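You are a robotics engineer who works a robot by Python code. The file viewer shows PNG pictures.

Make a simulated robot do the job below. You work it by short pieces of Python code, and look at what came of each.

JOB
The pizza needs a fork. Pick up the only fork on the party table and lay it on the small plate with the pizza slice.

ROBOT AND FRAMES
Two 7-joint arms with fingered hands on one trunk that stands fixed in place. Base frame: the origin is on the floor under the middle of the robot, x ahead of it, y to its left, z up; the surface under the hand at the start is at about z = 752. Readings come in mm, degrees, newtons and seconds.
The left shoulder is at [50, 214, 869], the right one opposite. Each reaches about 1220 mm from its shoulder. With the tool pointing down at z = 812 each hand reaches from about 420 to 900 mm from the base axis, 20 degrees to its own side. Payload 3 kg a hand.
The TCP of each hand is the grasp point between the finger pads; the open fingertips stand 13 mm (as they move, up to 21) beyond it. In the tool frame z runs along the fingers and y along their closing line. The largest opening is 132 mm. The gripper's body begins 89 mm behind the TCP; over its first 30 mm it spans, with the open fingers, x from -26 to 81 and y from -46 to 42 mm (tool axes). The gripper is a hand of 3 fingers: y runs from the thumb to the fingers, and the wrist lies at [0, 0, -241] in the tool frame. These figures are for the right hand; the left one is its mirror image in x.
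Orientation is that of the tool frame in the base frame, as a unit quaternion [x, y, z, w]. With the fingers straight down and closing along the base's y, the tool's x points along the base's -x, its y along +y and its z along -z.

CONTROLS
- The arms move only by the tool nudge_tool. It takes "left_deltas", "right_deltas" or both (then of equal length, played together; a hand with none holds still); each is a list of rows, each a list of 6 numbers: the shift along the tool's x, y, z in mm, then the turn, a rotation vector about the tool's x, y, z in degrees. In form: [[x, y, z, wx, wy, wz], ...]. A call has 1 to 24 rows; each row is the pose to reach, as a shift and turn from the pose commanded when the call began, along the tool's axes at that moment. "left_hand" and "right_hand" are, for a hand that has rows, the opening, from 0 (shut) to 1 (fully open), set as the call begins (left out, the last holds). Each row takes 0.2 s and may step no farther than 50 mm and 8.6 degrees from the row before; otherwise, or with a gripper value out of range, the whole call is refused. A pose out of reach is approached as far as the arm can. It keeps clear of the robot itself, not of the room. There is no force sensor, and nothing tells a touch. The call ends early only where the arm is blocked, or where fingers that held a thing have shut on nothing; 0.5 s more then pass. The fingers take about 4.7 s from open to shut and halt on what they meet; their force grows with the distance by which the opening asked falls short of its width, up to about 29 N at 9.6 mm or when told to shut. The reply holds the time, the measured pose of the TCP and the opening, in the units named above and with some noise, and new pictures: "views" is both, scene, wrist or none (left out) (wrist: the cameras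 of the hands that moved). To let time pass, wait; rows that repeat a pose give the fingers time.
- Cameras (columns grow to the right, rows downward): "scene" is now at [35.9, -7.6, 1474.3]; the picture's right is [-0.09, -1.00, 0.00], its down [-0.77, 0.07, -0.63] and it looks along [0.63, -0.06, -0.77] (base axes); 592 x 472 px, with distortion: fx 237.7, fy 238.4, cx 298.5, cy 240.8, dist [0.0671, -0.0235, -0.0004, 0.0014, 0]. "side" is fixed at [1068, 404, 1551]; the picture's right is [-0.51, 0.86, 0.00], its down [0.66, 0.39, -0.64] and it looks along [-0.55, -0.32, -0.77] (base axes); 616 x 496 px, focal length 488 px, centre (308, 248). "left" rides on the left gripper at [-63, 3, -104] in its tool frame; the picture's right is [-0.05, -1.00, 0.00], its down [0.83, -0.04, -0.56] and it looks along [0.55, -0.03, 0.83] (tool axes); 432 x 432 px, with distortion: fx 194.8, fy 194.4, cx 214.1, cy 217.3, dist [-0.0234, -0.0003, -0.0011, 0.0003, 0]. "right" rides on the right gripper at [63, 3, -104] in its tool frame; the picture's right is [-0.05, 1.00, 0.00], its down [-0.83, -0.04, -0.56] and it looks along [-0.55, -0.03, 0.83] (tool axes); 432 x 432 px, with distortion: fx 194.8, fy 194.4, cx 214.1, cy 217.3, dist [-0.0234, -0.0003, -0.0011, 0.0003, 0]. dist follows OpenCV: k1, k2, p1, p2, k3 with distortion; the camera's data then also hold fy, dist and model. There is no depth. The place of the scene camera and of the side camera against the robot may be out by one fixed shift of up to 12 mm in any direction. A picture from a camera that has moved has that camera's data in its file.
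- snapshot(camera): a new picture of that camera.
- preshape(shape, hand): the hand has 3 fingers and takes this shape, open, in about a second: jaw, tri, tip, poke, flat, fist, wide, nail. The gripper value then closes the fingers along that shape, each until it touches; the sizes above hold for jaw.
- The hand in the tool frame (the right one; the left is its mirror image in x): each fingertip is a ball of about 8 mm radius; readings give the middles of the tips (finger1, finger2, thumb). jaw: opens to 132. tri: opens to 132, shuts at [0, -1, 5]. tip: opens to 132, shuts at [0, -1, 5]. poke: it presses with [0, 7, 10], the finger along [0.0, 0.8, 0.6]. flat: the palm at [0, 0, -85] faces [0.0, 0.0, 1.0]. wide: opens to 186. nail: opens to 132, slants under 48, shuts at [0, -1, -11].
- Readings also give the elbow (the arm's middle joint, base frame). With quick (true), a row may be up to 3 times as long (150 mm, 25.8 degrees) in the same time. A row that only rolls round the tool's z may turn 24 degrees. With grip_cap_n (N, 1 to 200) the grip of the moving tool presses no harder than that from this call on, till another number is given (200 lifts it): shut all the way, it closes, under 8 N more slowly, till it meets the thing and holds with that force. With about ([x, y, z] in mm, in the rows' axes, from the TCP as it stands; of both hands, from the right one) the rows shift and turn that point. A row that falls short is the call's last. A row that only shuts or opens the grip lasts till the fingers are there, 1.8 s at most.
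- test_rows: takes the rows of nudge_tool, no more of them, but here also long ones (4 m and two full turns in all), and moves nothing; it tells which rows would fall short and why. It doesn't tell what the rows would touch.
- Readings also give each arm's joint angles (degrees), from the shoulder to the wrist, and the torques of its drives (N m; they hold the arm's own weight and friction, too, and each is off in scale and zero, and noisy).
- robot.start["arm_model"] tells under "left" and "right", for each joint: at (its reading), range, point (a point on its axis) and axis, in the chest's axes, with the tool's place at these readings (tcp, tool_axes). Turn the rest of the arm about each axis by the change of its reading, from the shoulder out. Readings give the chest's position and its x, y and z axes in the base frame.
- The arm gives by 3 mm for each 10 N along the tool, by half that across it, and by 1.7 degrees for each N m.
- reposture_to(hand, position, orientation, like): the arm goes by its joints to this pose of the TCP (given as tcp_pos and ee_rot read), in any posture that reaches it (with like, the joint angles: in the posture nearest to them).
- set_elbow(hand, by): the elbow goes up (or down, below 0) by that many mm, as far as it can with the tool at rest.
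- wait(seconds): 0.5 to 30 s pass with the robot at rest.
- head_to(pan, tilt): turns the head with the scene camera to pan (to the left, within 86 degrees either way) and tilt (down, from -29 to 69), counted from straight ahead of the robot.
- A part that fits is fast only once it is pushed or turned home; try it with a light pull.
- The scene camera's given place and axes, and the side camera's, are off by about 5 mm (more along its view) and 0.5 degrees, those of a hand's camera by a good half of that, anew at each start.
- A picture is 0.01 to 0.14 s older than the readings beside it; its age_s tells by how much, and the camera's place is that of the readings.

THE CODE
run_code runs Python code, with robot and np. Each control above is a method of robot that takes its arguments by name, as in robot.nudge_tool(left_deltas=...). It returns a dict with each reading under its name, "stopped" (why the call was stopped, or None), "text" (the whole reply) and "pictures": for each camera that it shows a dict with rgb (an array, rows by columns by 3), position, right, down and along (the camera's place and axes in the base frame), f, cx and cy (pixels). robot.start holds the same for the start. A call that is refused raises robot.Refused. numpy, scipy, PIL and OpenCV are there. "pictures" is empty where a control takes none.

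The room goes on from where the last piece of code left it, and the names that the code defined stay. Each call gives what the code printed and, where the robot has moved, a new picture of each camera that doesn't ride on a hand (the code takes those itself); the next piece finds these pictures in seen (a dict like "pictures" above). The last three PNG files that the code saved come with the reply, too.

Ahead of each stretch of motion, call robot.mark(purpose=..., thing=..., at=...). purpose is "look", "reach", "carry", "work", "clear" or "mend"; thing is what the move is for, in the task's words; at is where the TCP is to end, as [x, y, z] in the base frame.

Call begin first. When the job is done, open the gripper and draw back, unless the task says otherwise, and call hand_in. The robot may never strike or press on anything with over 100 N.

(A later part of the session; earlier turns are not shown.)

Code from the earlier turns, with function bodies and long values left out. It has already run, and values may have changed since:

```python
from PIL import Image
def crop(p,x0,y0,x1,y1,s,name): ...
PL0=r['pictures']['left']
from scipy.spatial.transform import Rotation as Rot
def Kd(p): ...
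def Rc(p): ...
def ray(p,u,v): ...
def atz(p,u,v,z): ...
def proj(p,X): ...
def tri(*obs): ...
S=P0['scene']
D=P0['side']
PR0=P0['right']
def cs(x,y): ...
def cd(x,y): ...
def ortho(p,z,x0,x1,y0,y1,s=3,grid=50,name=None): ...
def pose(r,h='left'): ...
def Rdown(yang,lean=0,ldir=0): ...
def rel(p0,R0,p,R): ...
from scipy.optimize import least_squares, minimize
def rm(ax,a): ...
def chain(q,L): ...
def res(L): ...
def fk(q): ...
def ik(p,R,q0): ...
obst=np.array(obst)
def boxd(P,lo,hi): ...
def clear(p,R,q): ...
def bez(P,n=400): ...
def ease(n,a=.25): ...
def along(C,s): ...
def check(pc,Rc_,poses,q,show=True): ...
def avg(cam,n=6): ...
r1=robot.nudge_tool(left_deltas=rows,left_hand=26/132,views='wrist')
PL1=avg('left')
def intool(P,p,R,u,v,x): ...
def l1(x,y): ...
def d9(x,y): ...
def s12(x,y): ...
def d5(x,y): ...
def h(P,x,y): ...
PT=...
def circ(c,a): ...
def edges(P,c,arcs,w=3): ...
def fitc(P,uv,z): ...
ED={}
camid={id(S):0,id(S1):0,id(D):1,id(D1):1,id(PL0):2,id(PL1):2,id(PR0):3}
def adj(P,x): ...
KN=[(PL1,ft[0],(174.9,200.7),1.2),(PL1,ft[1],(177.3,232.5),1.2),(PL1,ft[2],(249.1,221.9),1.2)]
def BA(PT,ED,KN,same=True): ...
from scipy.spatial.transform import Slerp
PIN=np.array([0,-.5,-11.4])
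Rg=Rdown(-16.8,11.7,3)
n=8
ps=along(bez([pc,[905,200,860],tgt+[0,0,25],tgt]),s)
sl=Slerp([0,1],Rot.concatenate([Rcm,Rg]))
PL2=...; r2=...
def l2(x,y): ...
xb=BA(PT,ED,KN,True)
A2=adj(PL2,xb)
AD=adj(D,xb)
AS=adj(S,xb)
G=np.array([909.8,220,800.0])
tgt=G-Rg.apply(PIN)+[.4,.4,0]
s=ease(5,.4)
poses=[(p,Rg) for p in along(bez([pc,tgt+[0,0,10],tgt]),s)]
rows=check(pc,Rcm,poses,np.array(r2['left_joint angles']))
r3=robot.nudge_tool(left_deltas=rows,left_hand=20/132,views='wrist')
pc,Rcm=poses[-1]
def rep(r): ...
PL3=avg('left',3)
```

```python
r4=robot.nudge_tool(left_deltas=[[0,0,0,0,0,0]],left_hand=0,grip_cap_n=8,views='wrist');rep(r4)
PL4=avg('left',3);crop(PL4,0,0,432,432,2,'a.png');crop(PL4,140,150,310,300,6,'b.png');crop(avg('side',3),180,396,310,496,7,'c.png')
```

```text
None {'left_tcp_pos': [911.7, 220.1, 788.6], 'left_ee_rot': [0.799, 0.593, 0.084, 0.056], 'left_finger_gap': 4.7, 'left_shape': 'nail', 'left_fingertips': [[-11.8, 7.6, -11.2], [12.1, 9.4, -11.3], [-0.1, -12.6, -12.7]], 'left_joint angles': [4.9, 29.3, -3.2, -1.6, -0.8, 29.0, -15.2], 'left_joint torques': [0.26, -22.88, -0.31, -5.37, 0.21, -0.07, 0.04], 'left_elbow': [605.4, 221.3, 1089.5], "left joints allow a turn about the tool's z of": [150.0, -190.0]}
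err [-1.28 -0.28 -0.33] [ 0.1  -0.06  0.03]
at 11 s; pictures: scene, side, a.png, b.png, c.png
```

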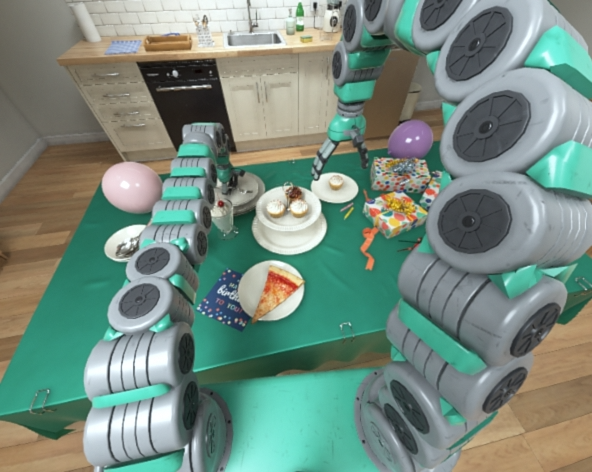

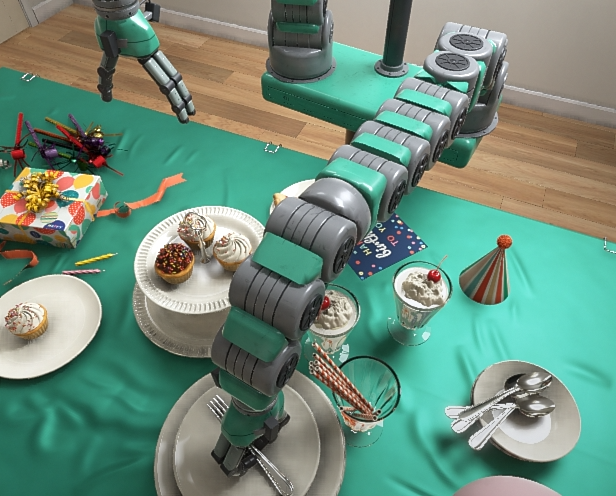

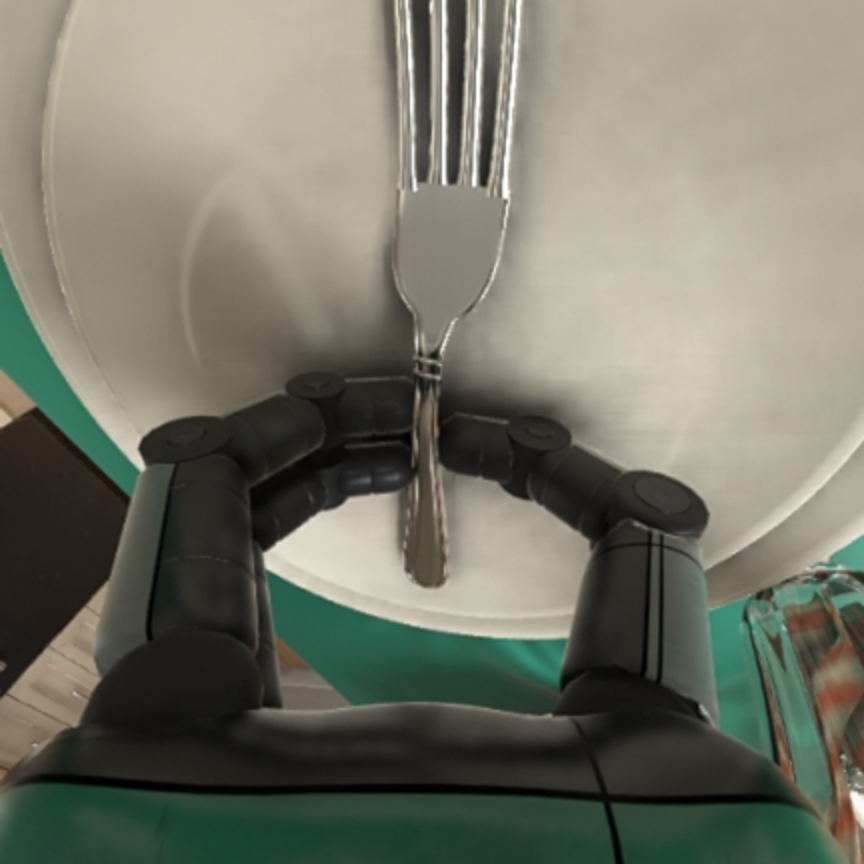

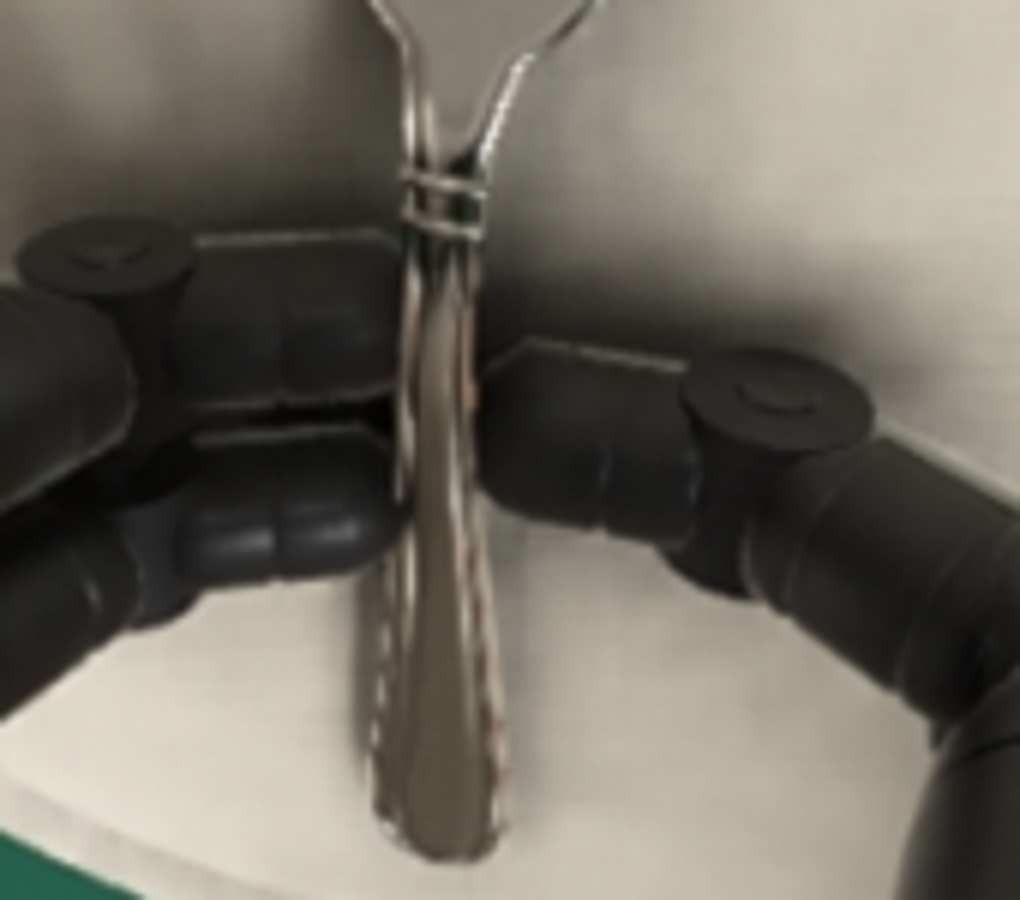

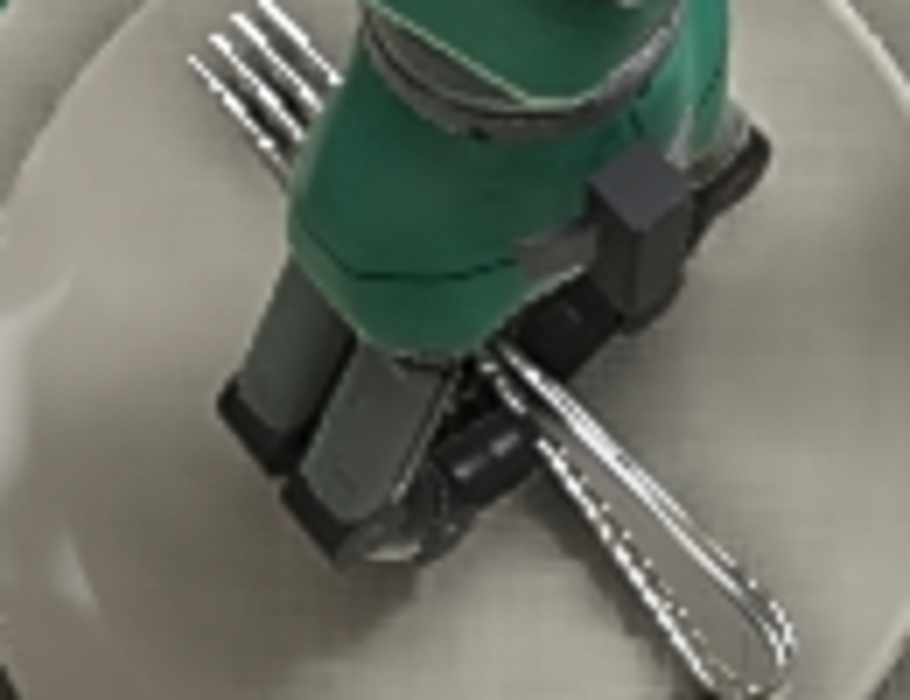

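```python
robot.mark(purpose='carry',thing='fork',at=[422,101,772])
pg=pc.copy()
poses=[(pc+[dx,dy,dz],Rdown(-16.8,l,3)) for dx,dy,dz,l in [(0,0,4,11.7),(0,0,11,11.7),(0,-1,19,11.7),(-.5,-3,27,11.8),(-1,-6,35,12),(-2,-9,40,12.1)]]
rows=check(pc,Rcm,poses,np.array(r4['left_joint angles']))
r5=robot.nudge_tool(left_deltas=rows,views='wrist');pc,Rcm=poses[-1];rep(r5)
PL5=avg('left',3);D5=avg('side',3);S5=avg('scene',6)
crop(PL5,0,0,432,432,2,'a.png');crop(S5,195,150,275,210,12,'b.png');crop(D5,180,386,310,496,7,'c.png')
```

```text
[913.  220.4 792.9] 4.0 0.0 [  1.  29.  -0.  -1.  -1.  29. -17.] 0.0 (49, 28, 19)
[913.  220.4 799.9] 7.0 0.0 [  0.  29.  -0.  -1.  -1.  29. -17.] 0.0 (46, 25, 20)
[913.  219.4 807.9] 8.1 0.0 [  0.  29.  -0.  -2.  -1.  30. -17.] 0.0 (44, 24, 22)
[912.5 217.4 815.9] 8.3 0.1 [ -0.  29.  -0.  -2.  -1.  30. -17.] 0.0 (41, 20, 24)
[912.  214.4 823.9] 8.6 0.2 [ -0.  28.  -0.  -2.  -1.  30. -17.] 0.0 (39, 19, 26)
[911.  211.4 828.9] 5.9 0.1 [ -0.  28.  -0.  -1.  -1.  30. -16.] 0.0 (38, 19, 28)
every row is in reach
left fingertips at the last pose, as now bent (base frame): [[912.0, 197.0, 840.0], [920.0, 220.0, 842.0], [897.0, 214.0, 839.0]]
None {'left_tcp_pos': [909.0, 210.1, 829.0], 'left_ee_rot': [0.798, 0.593, 0.085, 0.057], 'left_finger_gap': 4.5, 'left_shape': 'nail', 'left_fingertips': [[-11.8, 7.6, -11.2], [12.1, 9.4, -11.3], [-0.1, -12.6, -12.7]], 'left_joint angles': [4.3, 28.7, -3.3, -2.3, -0.7, 30.6, -14.6], 'left_joint torques': [-0.01, -24.4, 0.45, -3.43, 0.0, -0.7, 0.03], 'left_elbow': [602.1, 217.0, 1110.5], "left joints allow a turn about the tool's z of": [160.0, -190.0]}
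err [-1.98 -1.28  0.07] [ 0.31 -0.16 -0.04]
at 13 s; pictures: scene, side, a.png, b.png, c.png
```

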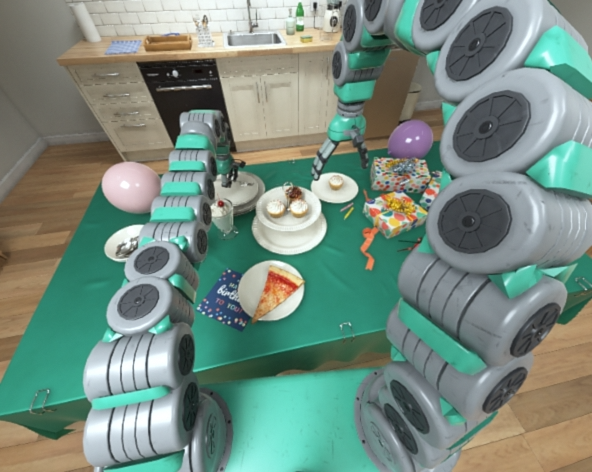

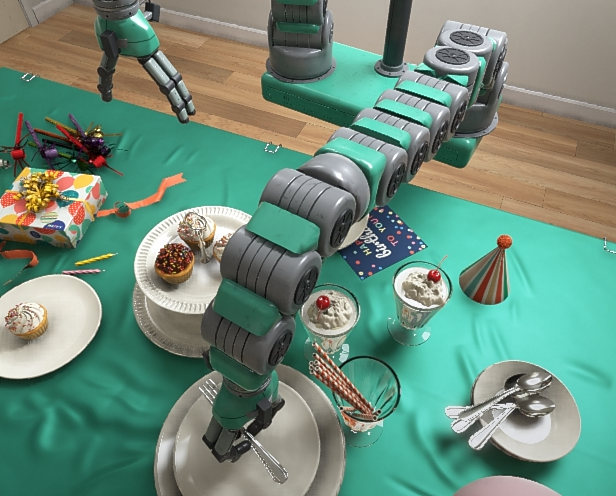

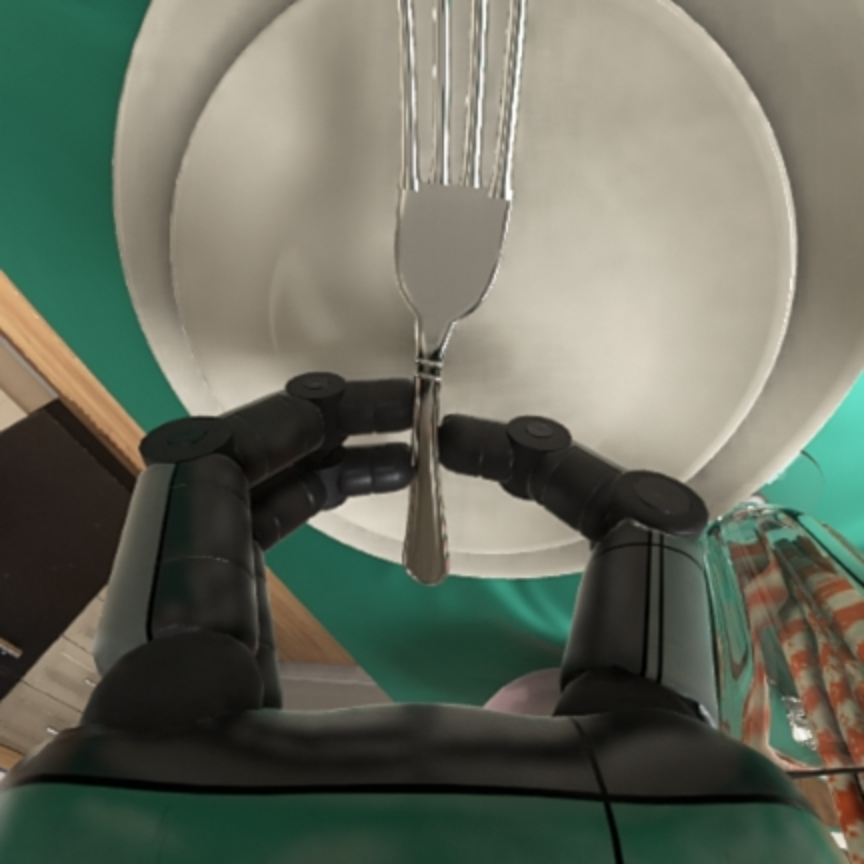

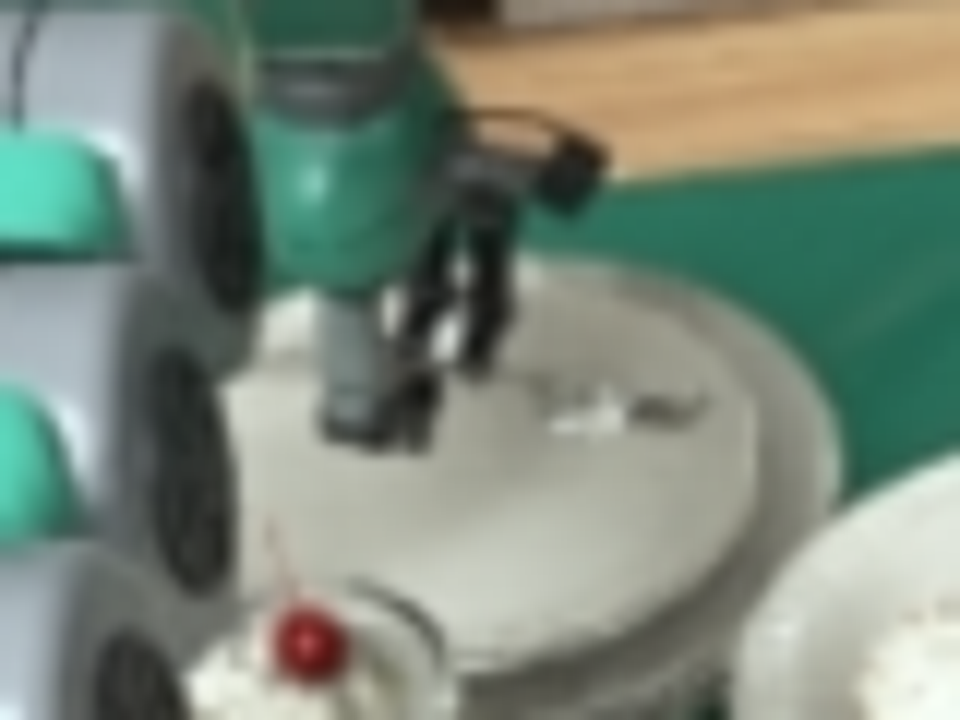

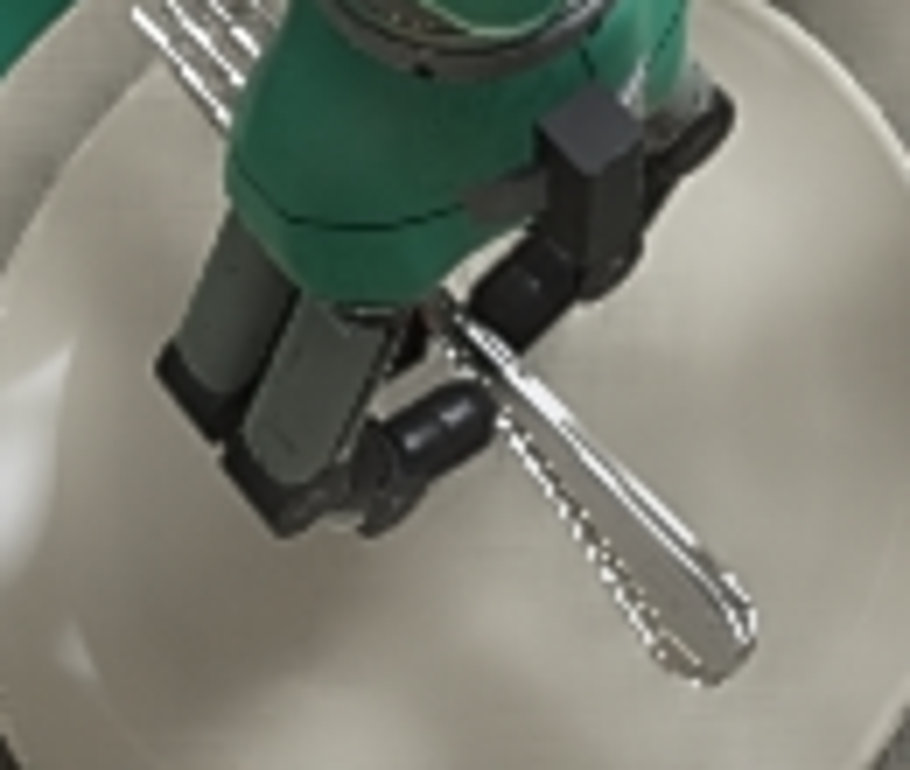

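```python
for P in (PL3,PL4,PL5): camid[id(P)]=2
camid[id(D5)]=1;camid[id(S5)]=0
A3=adj(PL3,xb);A5=adj(PL5,xb);AD5=adj(D5,xb)
M={'tineL':[889.2,120.2,799.5],'tineR':[870.9,125.4,799.5],'slot':[890.5,159.7,791.5],'collar':atz(A3,*h(PL3,426,362)[1:],803),'end':atz(A3,*h(PL3,420,582)[1:],798.5),
   'sL':atz(A3,*h(PL3,393,187)[1:],791.5),'sR':atz(A3,*h(PL3,503,195)[1:],791.5)}
M={k:np.array(v,float) for k,v in M.items()};print(M)
OB=[('slot',A5,h(PL5,456,185)[1:]),('sL',A5,h(PL5,399,188)[1:]),('sR',A5,h(PL5,512,202)[1:]),('collar',A5,h(PL5,429,371)[1:]),('end',A5,h(PL5,428,585)[1:]),
    ('end',AD5,(180+735/7-.5,386+676/7-.5)),('tineL',AD5,(180+133/7-.5,386+8/7-.5))]
def T(x,X): return Rot.from_rotvec(x[3:],degrees=True).apply(X-G)+G+x[:3]
f=least_squares(lambda x:np.concatenate([proj(P,T(x,M[k]))[0]-uv for k,P,uv in OB]),[-4,-10,40,0,0,0]);print(f.x,f.fun.round(1))
p5,R5=pose(r5)
ax=M['end']-(M['tineL']+M['tineR'])/2;ax[2]=0;ax/=np.linalg.norm(ax);lat=np.cross([0,0,1],ax)
print('roll,pitch',f.x[3:]@ax,f.x[3:]@lat)
# fork frame: x toward handle end, z up, origin G
RF0=Rot.from_matrix(np.c_[ax,lat,[0,0,1]])
F_in_T=(R5.inv().apply(T(f.x,G)-p5),R5.inv()*Rot.from_rotvec(f.x[3:],degrees=True)*RF0)
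MF={k:RF0.inv().apply(v-G) for k,v in M.items()};print(MF)
MT={k:F_in_T[0]+F_in_T[1].apply(v) for k,v in MF.items()};print(MT)
crop(PL3,180,70,280,200,6,'a.png');crop(PL5,180,70,280,200,6,'b.png')
Image.fromarray(np.hstack([np.array(Image.open('a.png')),np.array(Image.open('b.png'))])).save('a.png')
a=np.hstack([ortho(adj(p,xb),767,290,550,0,180,s=2) for p in (S,D,PL0,PR0)]);Image.fromarray(a).save('b.png')
```

```text
{'tineL': array([889.2, 120.2, 799.5]), 'tineR': array([870.9, 125.4, 799.5]), 'slot': array([890.5, 159.7, 791.5]), 'collar': array([903.01, 195.03, 803.  ]), 'end': array([932.48, 299.22, 798.5 ]), 'sL': array([903.69, 156.47, 791.5 ]), 'sR': array([879.79, 163.41, 791.5 ])}
[-5.12 -7.97 42.24 -0.17  6.82  0.25] [ 1.1  2.7 -0.6  0.4 -0.3 -1.9 -1.  -0.5 -1.4 -1.1  0.5 -3.4  1.3 -0.6]
roll,pitch 6.488621830984861 2.1049649202961955
{'tineL': array([-101.53,   -8.68,   -0.5 ]), 'tineR': array([-101.76,   10.34,   -0.5 ]), 'slot': array([-63.3 ,   1.32,  -8.5 ]), 'collar': array([-25.87,  -0.6 ,   3.  ]), 'end': array([82.4 ,  0.83, -1.5 ]), 'sL': array([-62.64, -12.24,  -8.5 ]), 'sR': array([-62.79,  12.64,  -8.5 ])}
{'tineL': array([-99.57,   8.45, -21.06]), 'tineR': array([-99.64,  -9.68, -26.82]), 'slot': array([-62.29,  -4.4 , -12.6 ]), 'collar': array([-23.88,   0.02, -19.11]), 'end': array([83.33, -5.25, -4.26]), 'sL': array([-61.75,   8.52,  -8.44]), 'sR': array([-61.69, -15.2 , -15.97])}
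at 13 s; pictures: a.png, b.png
```

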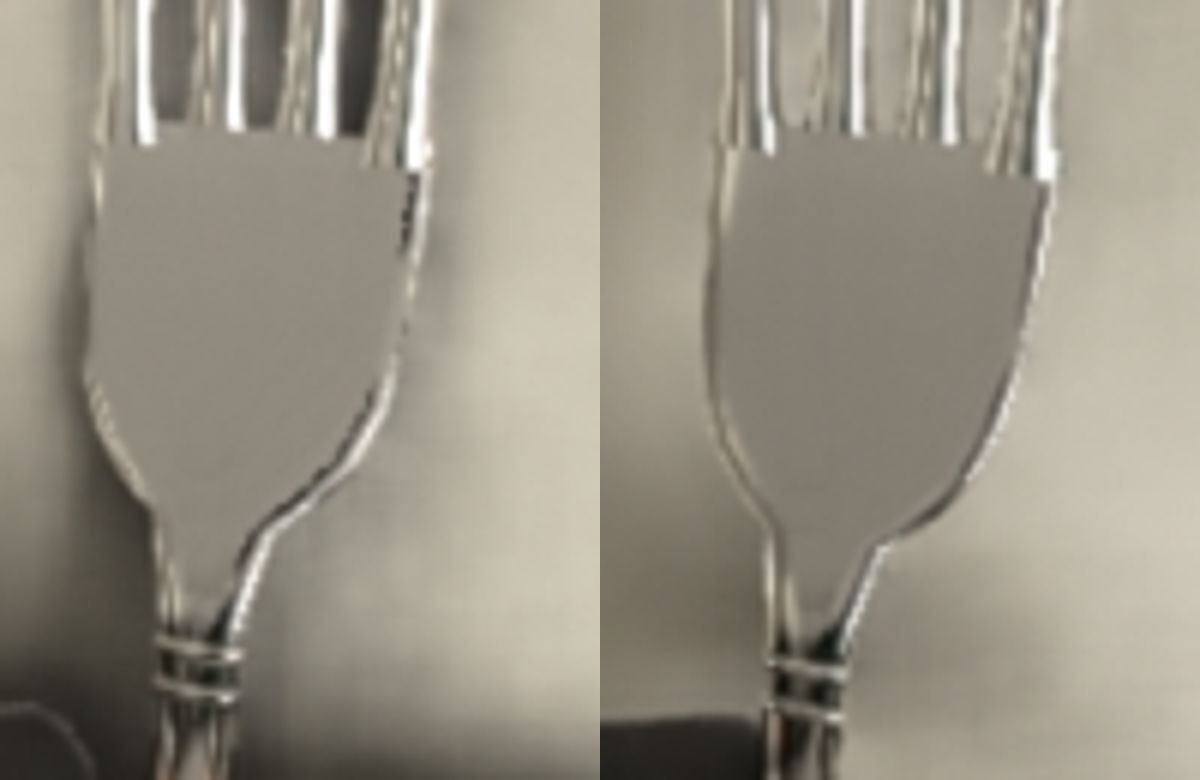

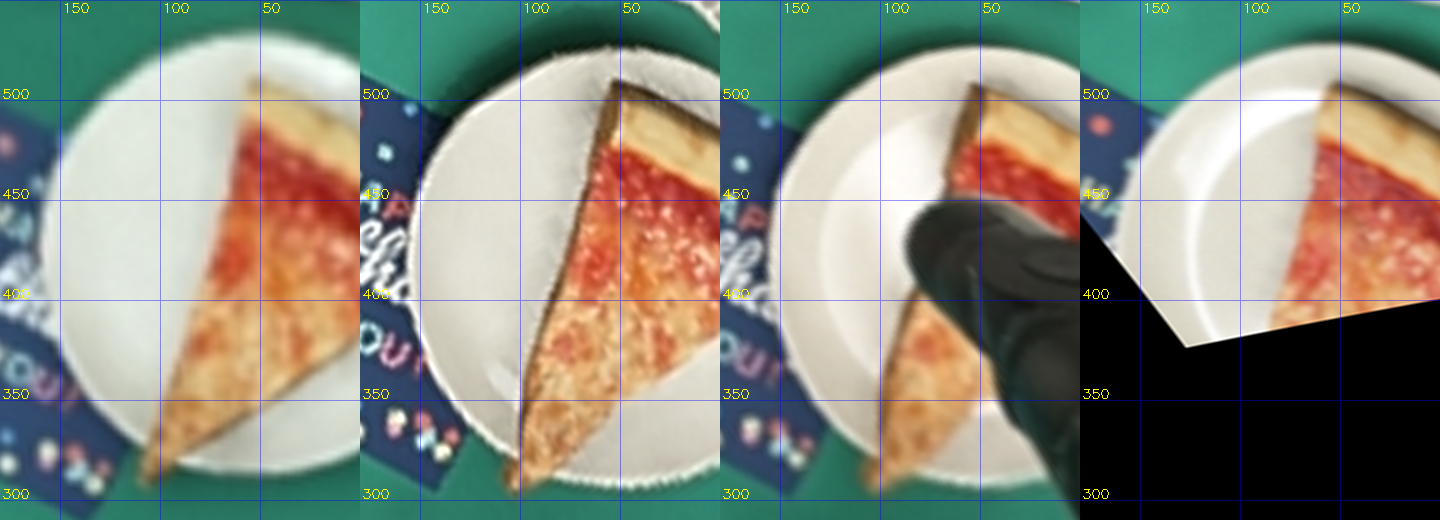

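```python
def toolfor(o,yaw,roll=6,pitch=0):
    RF=Rot.from_euler('ZYX',[yaw,pitch,roll],degrees=True);R=RF*F_in_T[1].inv();return np.array(o)-R.apply(F_in_T[0]),R
pp,Rp=toolfor([446.6,90,775],-15);print(pp,Rp.as_matrix())
n=24;s=ease(n,.2)
C=bez([pc,[900,150,915],[880,110,1070],[640,115,1040],[440,100,1040],pp+[0,0,130],pp+[0,0,35]])
ps=along(C,s)
sl=Slerp([0,1],Rot.concatenate([Rcm,Rp]))
w=np.clip((s-.06)/.76,0,1);w=w*w*(3-2*w)
extra=np.interp(s,[0,.1,.25,.45,.7,1],[0,1.8,3.2,2.5,0,0])
poses=[(p,Rot.from_rotvec([0,-e,0],degrees=True)*sl(t)) for p,t,e in zip(ps,w,extra)]
obst=np.vstack([obst,circ([694,-31,945,90],np.linspace(0,6.28,24))])
rows=check(pc,Rcm,poses,np.array(r5['left_joint angles']))
print([round(boxd(R.inv().apply(obst-p),[-102,-18,-28],[85,12,0])) for p,R in poses])
```

```text
[445.19  85.41 761.79] [[ 0.96 -0.28  0.05]
 [-0.26 -0.94 -0.22]
 [ 0.1   0.2  -0.97]]
[910.6 209.1 832.1] 3.9 0.1 [ -0.  28.  -0.  -1.  -1.  29. -16.] 0.0 (38, 20, 30)
[909.3 202.7 841.8] 11.7 0.3 [ -1.  27.  -0.  -1.  -1.  29. -16.] 0.0 (38, 24, 35)
[906.5 192.8 858.5] 19.5 0.5 [ -2.  26.  -0.   0.  -1.  29. -15.] 0.0 (36, 31, 46)
[900.9 180.3 882.1] 27.3 0.8 [ -3.  25.  -0.   1.  -1.  29. -14.] 0.0 (35, 41, 62)
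[889.1 166.1 911.9] 35.1 2.2 [ -4.  23.  -0.   3.  -1.  28. -16.] 0.0 (44, 52, 85)
[870.  153.1 941.3] 37.4 4.3 [ -4.  21.  -0.   5.  -0.  27. -19.] 0.0 (49, 73, 108)
[844.2 142.4 966.3] 37.4 5.9 [ -5.  19.  -0.   8.   1.  25. -25.] 0.0 (50, 91, 126)
[813.4 133.9 985.8] 37.4 7.2 [ -5.  16.   0.  11.   2.  24. -32.] 0.0 (53, 110, 145)
[779.4 127.1 999.9] 37.5 8.2 [ -5.  14.   0.  13.   4.  23. -41.] 0.0 (53, 111, 158)
[ 743.5  121.6 1009.1] 37.5 8.8 [ -5.  12.   0.  15.   5.  22. -50.] 0.0 (42, 115, 163)
[ 706.6  117.1 1014. ] 37.5 9.1 [ -5.  11.   0.  18.   7.  22. -60.] 0.0 (41, 131, 168)
[ 669.3  113.1 1014.9] 37.5 9.0 [ -5.   9.   0.  19.   9.  21. -70.] 0.0 (43, 147, 173)
[ 632.1  109.5 1012. ] 37.5 8.6 [ -5.   8.   0.  21.  10.  21. -80.] 0.0 (53, 148, 178)
[ 595.5  106.2 1005.1] 37.5 7.9 [ -5.   6.   1.  23.  11.  20. -88.] 0.0 (57, 151, 181)
[559.9 102.9 993.9] 37.5 6.8 [ -5.   5.   0.  25.  13.  20. -96.] 0.0 (60, 156, 181)
[526.3  99.6 977.5] 37.5 5.4 [  -6.    4.    0.   27.   14.   18. -102.] 0.0 (78, 156, 180)
[496.4  96.2 955.2] 37.4 3.6 [  -6.    4.    0.   29.   15.   17. -107.] 0.0 (101, 155, 177)
[472.4  92.8 926.8] 37.4 1.5 [  -7.    3.    0.   31.   17.   15. -111.] 0.0 (108, 154, 174)
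[456.2  89.7 893.2] 37.4 0.0 [  -8.    4.    1.   32.   19.   12. -113.] 0.0 (118, 154, 169)
[448.2  87.4 859.1] 35.1 0.0 [  -8.    5.    1.   34.   22.   10. -117.] 0.0 (128, 147, 162)
[445.7  86.1 831.9] 27.3 0.0 [  -9.    6.    1.   34.   26.    8. -121.] 0.0 (133, 138, 152)
[445.2  85.6 812.4] 19.5 0.0 [  -9.    6.    1.   35.   29.    7. -125.] 0.0 (135, 134, 144)
[445.2  85.4 800.7] 11.7 0.0 [  -9.    7.    1.   35.   32.    6. -129.] 0.0 (137, 132, 141)
[445.2  85.4 796.8] 3.9 0.0 [  -9.    7.    1.   35.   35.    6. -131.] 0.0 (137, 132, 139)
every row is in reach
left fingertips at the last pose, as now bent (base frame): [[430.0, 82.0, 809.0], [453.0, 75.0, 811.0], [447.0, 99.0, 808.0]]
[96, 93, 91, 83, 69, 61, 38, 29, 41, 52, 64, 80, 87, 82, 71, 64, 66, 77, 71, 75, 81, 86, 92, 94]
at 13 s; pictures: scene, side
```

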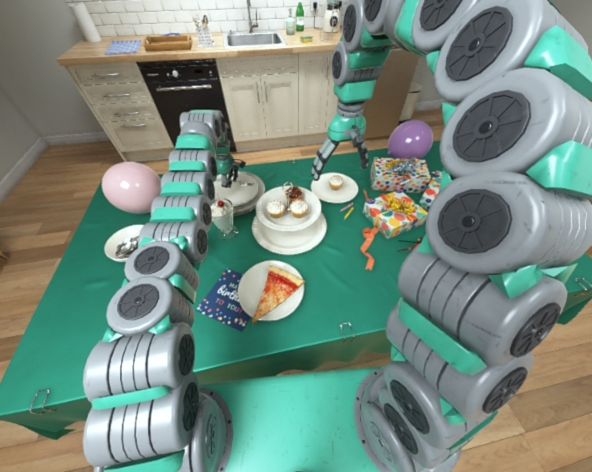

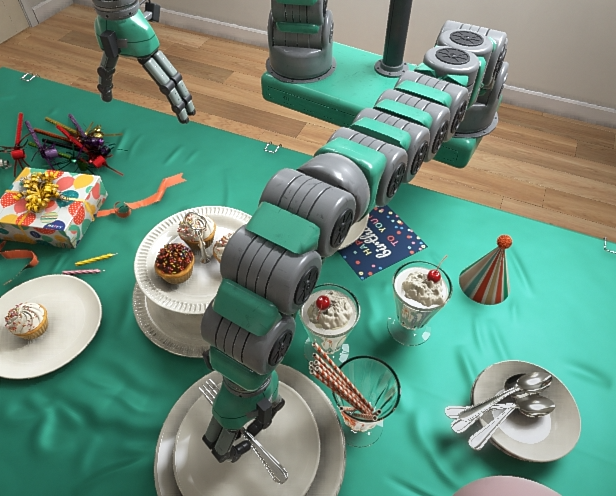

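```python
C=bez([pc,[902,160,920],[885,125,1080],[640,125,1040],[440,100,1040],pp+[0,0,130],pp+[0,0,30]])
ps=along(C,s)
w=np.clip(np.r_[0,0,0,ease(18,.2),1,1,1],0,1)
extra=np.interp(s,[0,.1,.25,.45,.7,1],[0,2,3.6,2.5,0,0])
poses=[(p,Rot.from_rotvec([0,-e,0],degrees=True)*sl(t)) for p,t,e in zip(ps,w,extra)]
rows=check(pc,Rcm,poses,np.array(r5['left_joint angles']))
fc=[round(boxd(R.inv().apply(obst-p),[-102,-18,-28],[85,12,0])) for p,R in poses];print(fc)
t2=robot.test_rows(left_deltas=rows[1:]+[rel(pc,Rcm,pp-[0,0,4],Rp)])['text'];print(t2)
if 'short' not in t2 and min(fc)>30:
    robot.mark(purpose='carry',thing='fork',at=[float(v) for v in pp.round(0)])
    r6=robot.nudge_tool(left_deltas=rows,views='wrist');pc,Rcm=poses[-1];rep(r6)
    PL6=avg('left',3);D6=avg('side',3);S6=avg('scene',3)
    crop(PL6,0,0,432,432,2,'a.png');crop(S6,200,230,330,340,7,'b.png');crop(D6,255,150,395,270,7,'c.png')
```

```text
[910.6 209.5 832.4] 3.9 0.1 [  0.  28.  -0.  -1.  -1.  30. -16.] 0.0 (38, 20, 30)
[909.5 204.  842.8] 11.8 0.3 [ -1.  27.  -0.  -1.  -1.  29. -16.] 0.0 (36, 23, 35)
[907.1 195.6 860.5] 19.7 0.5 [ -2.  26.  -0.   0.  -1.  29. -15.] 0.0 (34, 29, 45)
[901.8 184.8 885.4] 27.6 1.2 [ -2.  25.  -0.   1.  -1.  29. -15.] 0.0 (30, 37, 61)
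[890.2 172.5 916.6] 35.5 2.7 [ -3.  23.  -0.   3.  -1.  28. -17.] 0.0 (38, 49, 83)
[870.9 161.  947. ] 37.8 4.3 [ -4.  21.  -0.   5.  -0.  27. -21.] 0.0 (44, 72, 107)
[844.7 151.2 972.4] 37.8 6.0 [ -4.  18.  -0.   8.   1.  25. -27.] 0.0 (42, 92, 126)
[813.2 143.1 991.8] 37.8 6.1 [ -4.  16.   0.  11.   2.  24. -33.] 0.0 (44, 112, 145)
[ 778.5  136.3 1005.3] 37.9 6.1 [ -5.  14.   0.  13.   3.  23. -39.] 0.0 (49, 120, 161)
[ 742.1  130.5 1013.7] 37.9 6.1 [ -5.  12.   0.  16.   5.  22. -46.] 0.0 (40, 121, 165)
[ 704.7  125.3 1017.7] 37.9 6.1 [ -5.  10.   0.  18.   6.  21. -52.] 0.0 (41, 132, 170)
[ 667.2  120.6 1017.6] 37.9 6.2 [ -5.   9.   0.  20.   7.  21. -59.] 0.0 (45, 150, 175)
[ 629.7  116.  1013.7] 37.9 6.2 [ -6.   7.   0.  22.   8.  20. -66.] 0.0 (59, 153, 182)
[ 593.   111.6 1005.9] 37.9 6.2 [ -6.   6.   0.  24.  10.  19. -73.] 0.0 (58, 158, 184)
[557.4 107.2 993.6] 37.9 6.2 [ -6.   5.   1.  26.  11.  18. -80.] 0.0 (55, 159, 185)
[524.1 102.6 976.2] 37.9 6.2 [ -7.   4.   1.  28.  12.  17. -87.] 0.0 (68, 154, 183)
[494.6  98.1 953. ] 37.8 6.1 [ -7.   3.   1.  30.  14.  15. -94.] 0.0 (93, 152, 181)
[471.1  93.8 923.6] 37.8 6.0 [  -8.    3.    1.   31.   16.   13. -102.] 0.0 (103, 151, 176)
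[455.6  90.  889.4] 37.8 4.3 [  -8.    4.    1.   33.   18.   11. -109.] 0.0 (115, 152, 169)
[448.   87.4 854.8] 35.5 2.6 [  -9.    5.    1.   34.   21.    9. -116.] 0.0 (128, 145, 162)
[445.6  86.1 827.3] 27.6 0.9 [  -9.    6.    1.   34.   25.    8. -121.] 0.0 (133, 137, 150)
[445.2  85.5 807.6] 19.7 0.0 [  -9.    7.    1.   35.   29.    7. -125.] 0.0 (136, 133, 143)
[445.2  85.4 795.7] 11.8 0.0 [  -9.    7.    1.   35.   33.    6. -129.] 0.0 (137, 132, 139)
[445.2  85.4 791.8] 3.9 0.0 [  -9.    7.    1.   35.   36.    6. -132.] 0.0 (138, 132, 138)
every row is in reach
left fingertips at the last pose, as now bent (base frame): [[430.0, 83.0, 804.0], [453.0, 75.0, 806.0], [447.0, 99.0, 803.0]]
[95, 93, 90, 85, 70, 61, 46, 39, 48, 57, 66, 81, 81, 81, 86, 77, 76, 78, 72, 76, 82, 88, 94, 96]
every row is in reach
left fingertips at the last pose, as now bent (base frame): [[430.0, 83.0, 770.0], [453.0, 75.0, 772.0], [447.0, 99.0, 769.0]]
None {'left_tcp_pos': [444.0, 84.6, 792.0], 'left_ee_rot': [0.984, -0.135, 0.035, 0.109], 'left_finger_gap': 0.0, 'left_shape': 'nail', 'left_fingertips': [[-12.2, 2.2, -12.2], [11.4, 2.4, -12.2], [0.3, -6.1, -13.6]], 'left_joint angles': [-9.4, 7.4, 7.9, 34.8, -7.3, 5.0, -95.7], 'left_joint torques': [0.64, -13.47, -0.78, -2.02, 0.34, -0.12, 0.08], 'left_elbow': [365.9, 214.5, 1300.4], "left joints allow a turn about the tool's z of": [120.0, -330.0]}
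err [-1.19 -0.81  0.21] [-0.3  -0.32 -0.18]
at 18 s; pictures: scene, side, a.png, b.png, c.png
```

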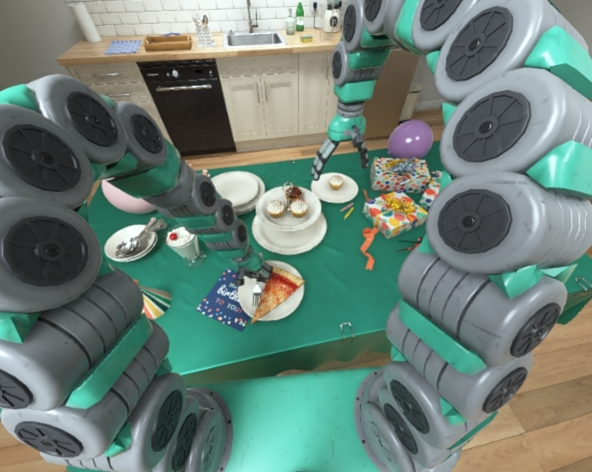

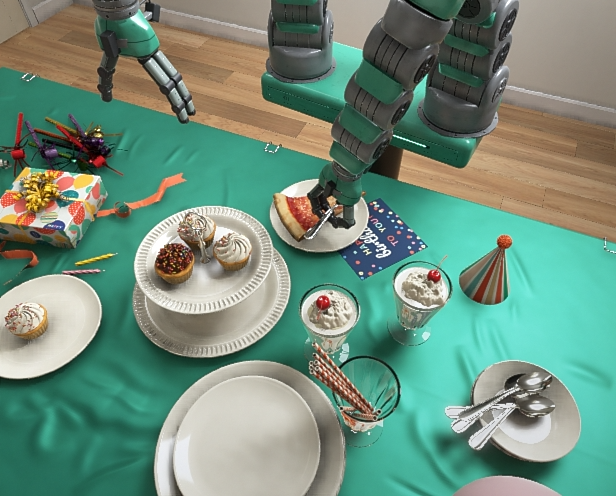

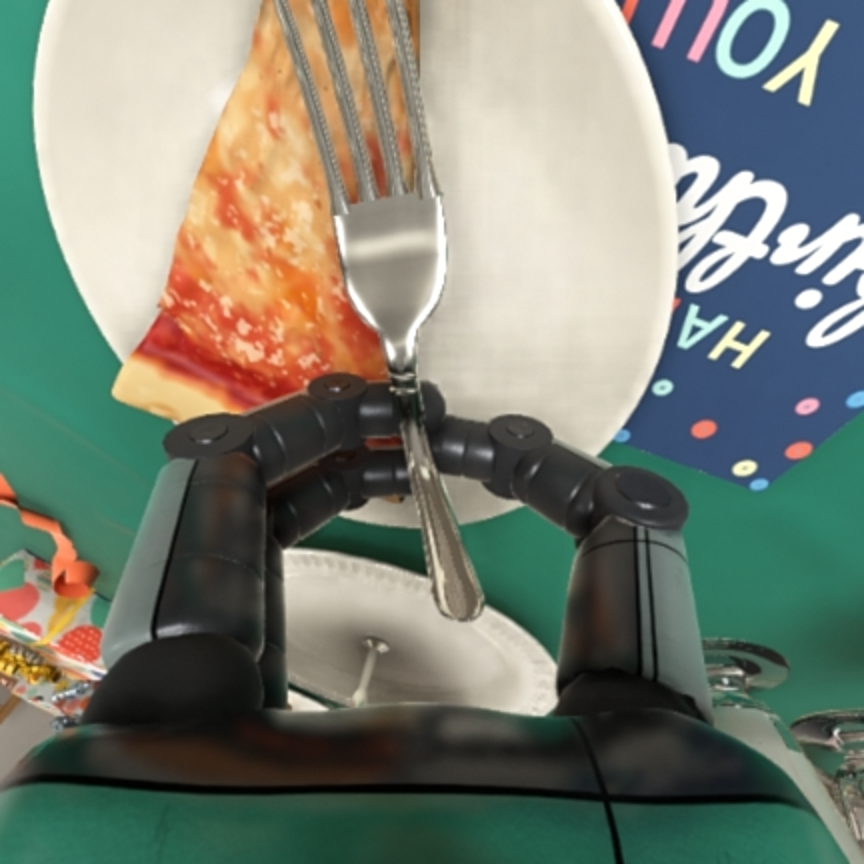

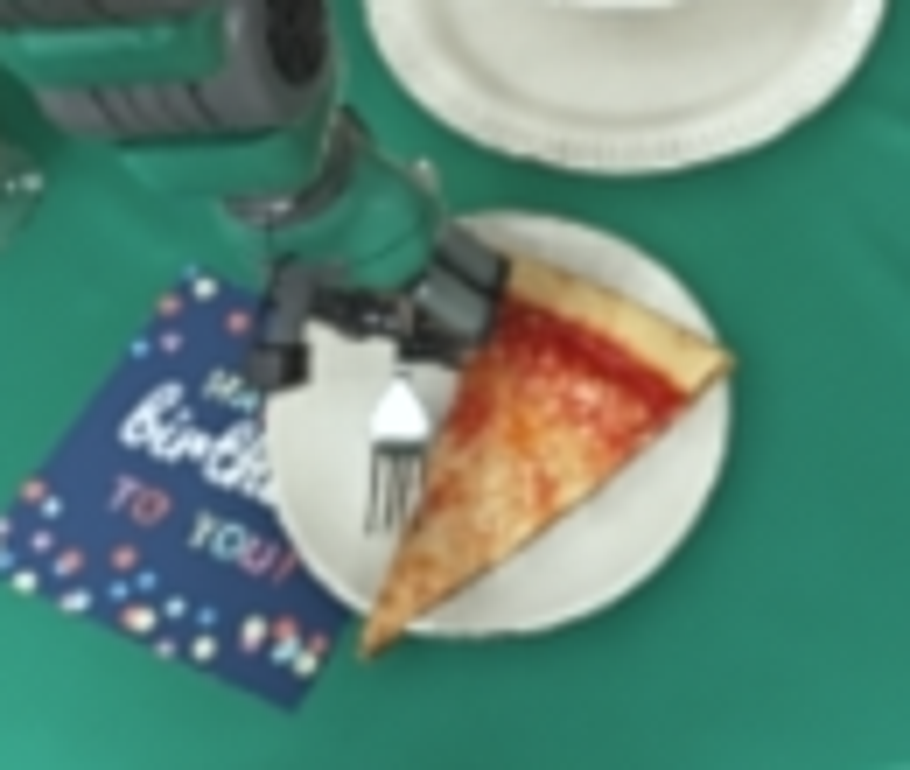

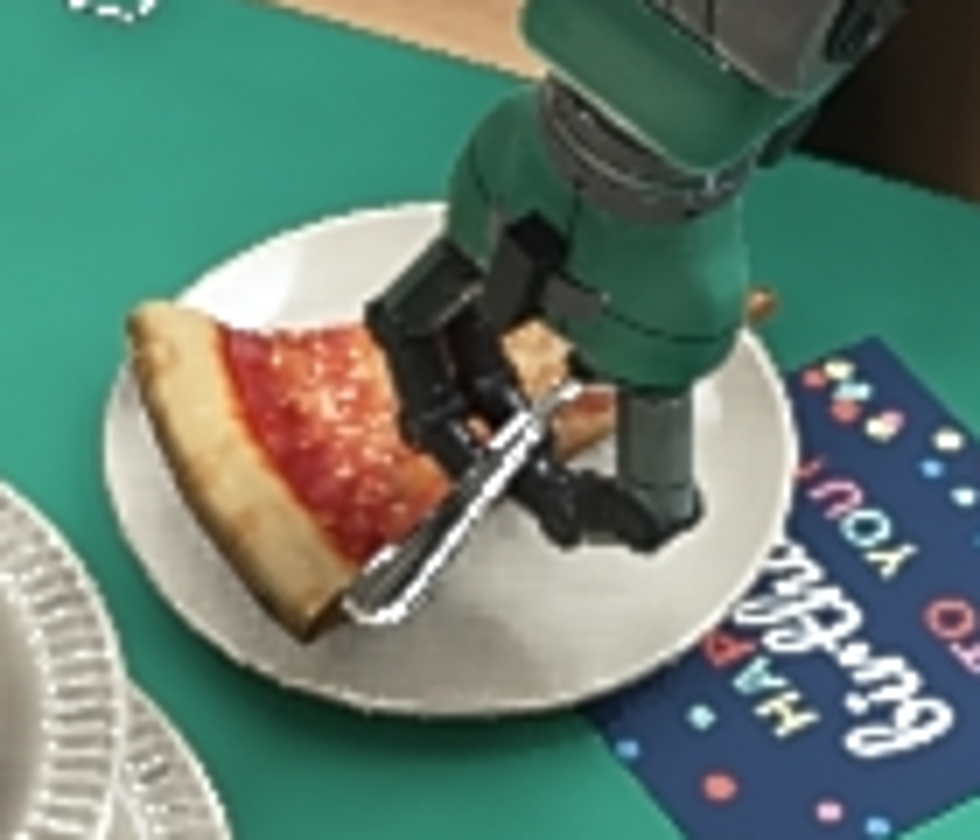

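```python
camid[id(PL6)]=2;camid[id(D6)]=1;camid[id(S6)]=0
A6=adj(PL6,xb)
ar=[(30,130),(225,265)]
e=edges(A6,xb[32:36],ar,6);cc,m=fitc(A6,e,771.8);e=edges(A6,cc,ar+[(5,30)],2);print(fitc(A6,e,771.8),len(e))
ED[('piz','L6')]=(PL6,e)
PT.pop('collar',None)
PT['nap2']=PT['nap2'][:4]+[h(PL6,764,491)]
xb=BA(PT,ED,KN,True)
A6=adj(PL6,xb);AD6=adj(D6,xb);AS6=adj(S6,xb)
OB=[('slot',A6,h(PL6,386,197)[1:]),('sL',A6,h(PL6,332,215)[1:]),('sR',A6,h(PL6,442,195)[1:]),('collar',A6,h(PL6,404,383)[1:]),('end',A6,h(PL6,464,622)[1:]),
    ('end',AD6,(255+362/7-.5,150+620/7-.5)),('tineR',AS6,(200+367/7-.5,230+535/7-.5)),('slot',AS6,(200+396/7-.5,230+457/7-.5))]
f=least_squares(lambda x:np.concatenate([proj(P,T(x,M[k]))[0]-uv for k,P,uv in OB]),[-465,-130,15,0,0,-75]);print(f.x,f.fun.round(1))
p6,R6=pose(r6)
RF=Rot.from_rotvec(f.x[3:],degrees=True)*RF0;print('fork',T(f.x,G),RF.as_euler('ZYX',degrees=True))
F2=(R6.inv().apply(T(f.x,G)-p6),R6.inv()*RF);print(F2[0])
print({k:(F2[0]+F2[1].apply(v)).round(1) for k,v in MF.items()});print({k:T(f.x,v).round(1) for k,v in M.items()})
crop(PL6,150,160,280,320,6,'a.png')
Image.fromarray(ortho(A6,766,290,550,-20,180,s=4)).save('b.png')
```

```text
(array([419.84,  53.2 , 771.8 , 106.85]), np.float64(0.29413448115953145)) 21
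cost 71.34088325091959 554
[[-0.28 -1.16 -0.25 -0.18 -0.18 -0.34]
 [ 4.18  1.85  6.03 -0.29 -0.02 -0.26]
 [ 1.05  0.57 -5.71  0.11  0.4  -0.17]
 [ 0.35  0.97 -0.2  -0.18  0.05  0.17]]
top [907.77 210.38 800.3  108.49] [0.48 0.57 1.01 0.33]
big [907.36 214.58 790.86 141.41] [0.52 0.67 1.11 0.6 ]
piz [419.64  52.2  770.58 108.36] [0.61 0.53 0.94 0.28]
tineL [889.13 119.82 800.17] [0.82 0.68 2.37] [0.0, 0.1]
tineR [870.84 125.1  799.84] [0.77 0.67 2.54] [0.2, 0.4]
tineM [880.15 122.07 798.55] [0.8  0.7  2.22] [0.3, 0.4, 0.7]
slot [890.38 159.47 791.93] [0.71 0.61 2.13] [1.1, 0.2, 0.8, 0.3]
neck [898.77 185.46 800.48] [0.72 0.75 1.84] [0.9, 0.2, 0.5]
end [932.37 300.46 798.36] [1.89 4.06 3.42] [1.0, 0.4, 0.4]
ptip [308.83 108.42 767.97] [1.69 1.52 2.27] [0.1, 0.3, 0.5]
crl [507.66  54.17 768.05] [1.09 1.15 1.87] [0.4, 0.8, 0.1, 0.6]
crr [430.12 -60.97 778.21] [1.21 1.13 1.81] [0.3, 0.4, 1.4, 0.3]
nap1 [373.11 287.26 753.59] [1.55 1.33 1.8 ] [0.2, 0.5, 0.4]
nap2 [520.05 210.12 753.38] [0.81 1.1  1.16] [0.7, 0.4, 1.0, 2.4, 1.4]
nap3 [293.24 139.47 753.85] [1.63 1.45 1.73] [0.3, 0.1, 0.4]
ch1 [553.9  342.67 900.96] [0.96 0.75 2.32] [0.2, 0.0, 0.1]
ch2 [693.1  213.84 903.77] [0.68 0.87 1.58] [0.2, 0.6, 0.3, 0.2]
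[array([0.5, 0.4]), array([0.1, 0.7]), array([-0.6,  0.2])]
[-465.32 -129.44   13.64   -0.81   -5.54  -75.89] [ 1.3  1.6 -0.6 -0.1 -0.4 -1.  -0.3  0.1 -0.4 -0.5  1.7 -1.1 -0.2  0.4
  0.1 -0. ]
fork [444.48  90.56 813.64] [-2.38 -3.75 -3.6 ]
[  1.06  -1.29 -22.39]
{'tineL': array([-96.1,  29.4, -19. ]), 'tineR': array([-100.5,   11.1,  -22. ]), 'slot': array([-61.1,  10. , -13.3]), 'collar': array([-24. ,   5.5, -24.9]), 'end': array([ 81.2, -20.5, -22.3]), 'sL': array([-57.5,  22.9, -11.1]), 'sR': array([-63.1,  -1. , -15.1])}
{'tineL': array([342.9,  86.1, 807. ]), 'tineR': array([343.5, 105. , 805.8]), 'slot': array([382. ,  93.9, 801. ]), 'collar': array([418.5,  91.2, 815. ]), 'end': array([526.8,  87.9, 817.5]), 'sL': array([382. ,  80.4, 801.8]), 'sR': array([383. , 105.2, 800.3])}
at 18 s; pictures: a.png, b.png
```

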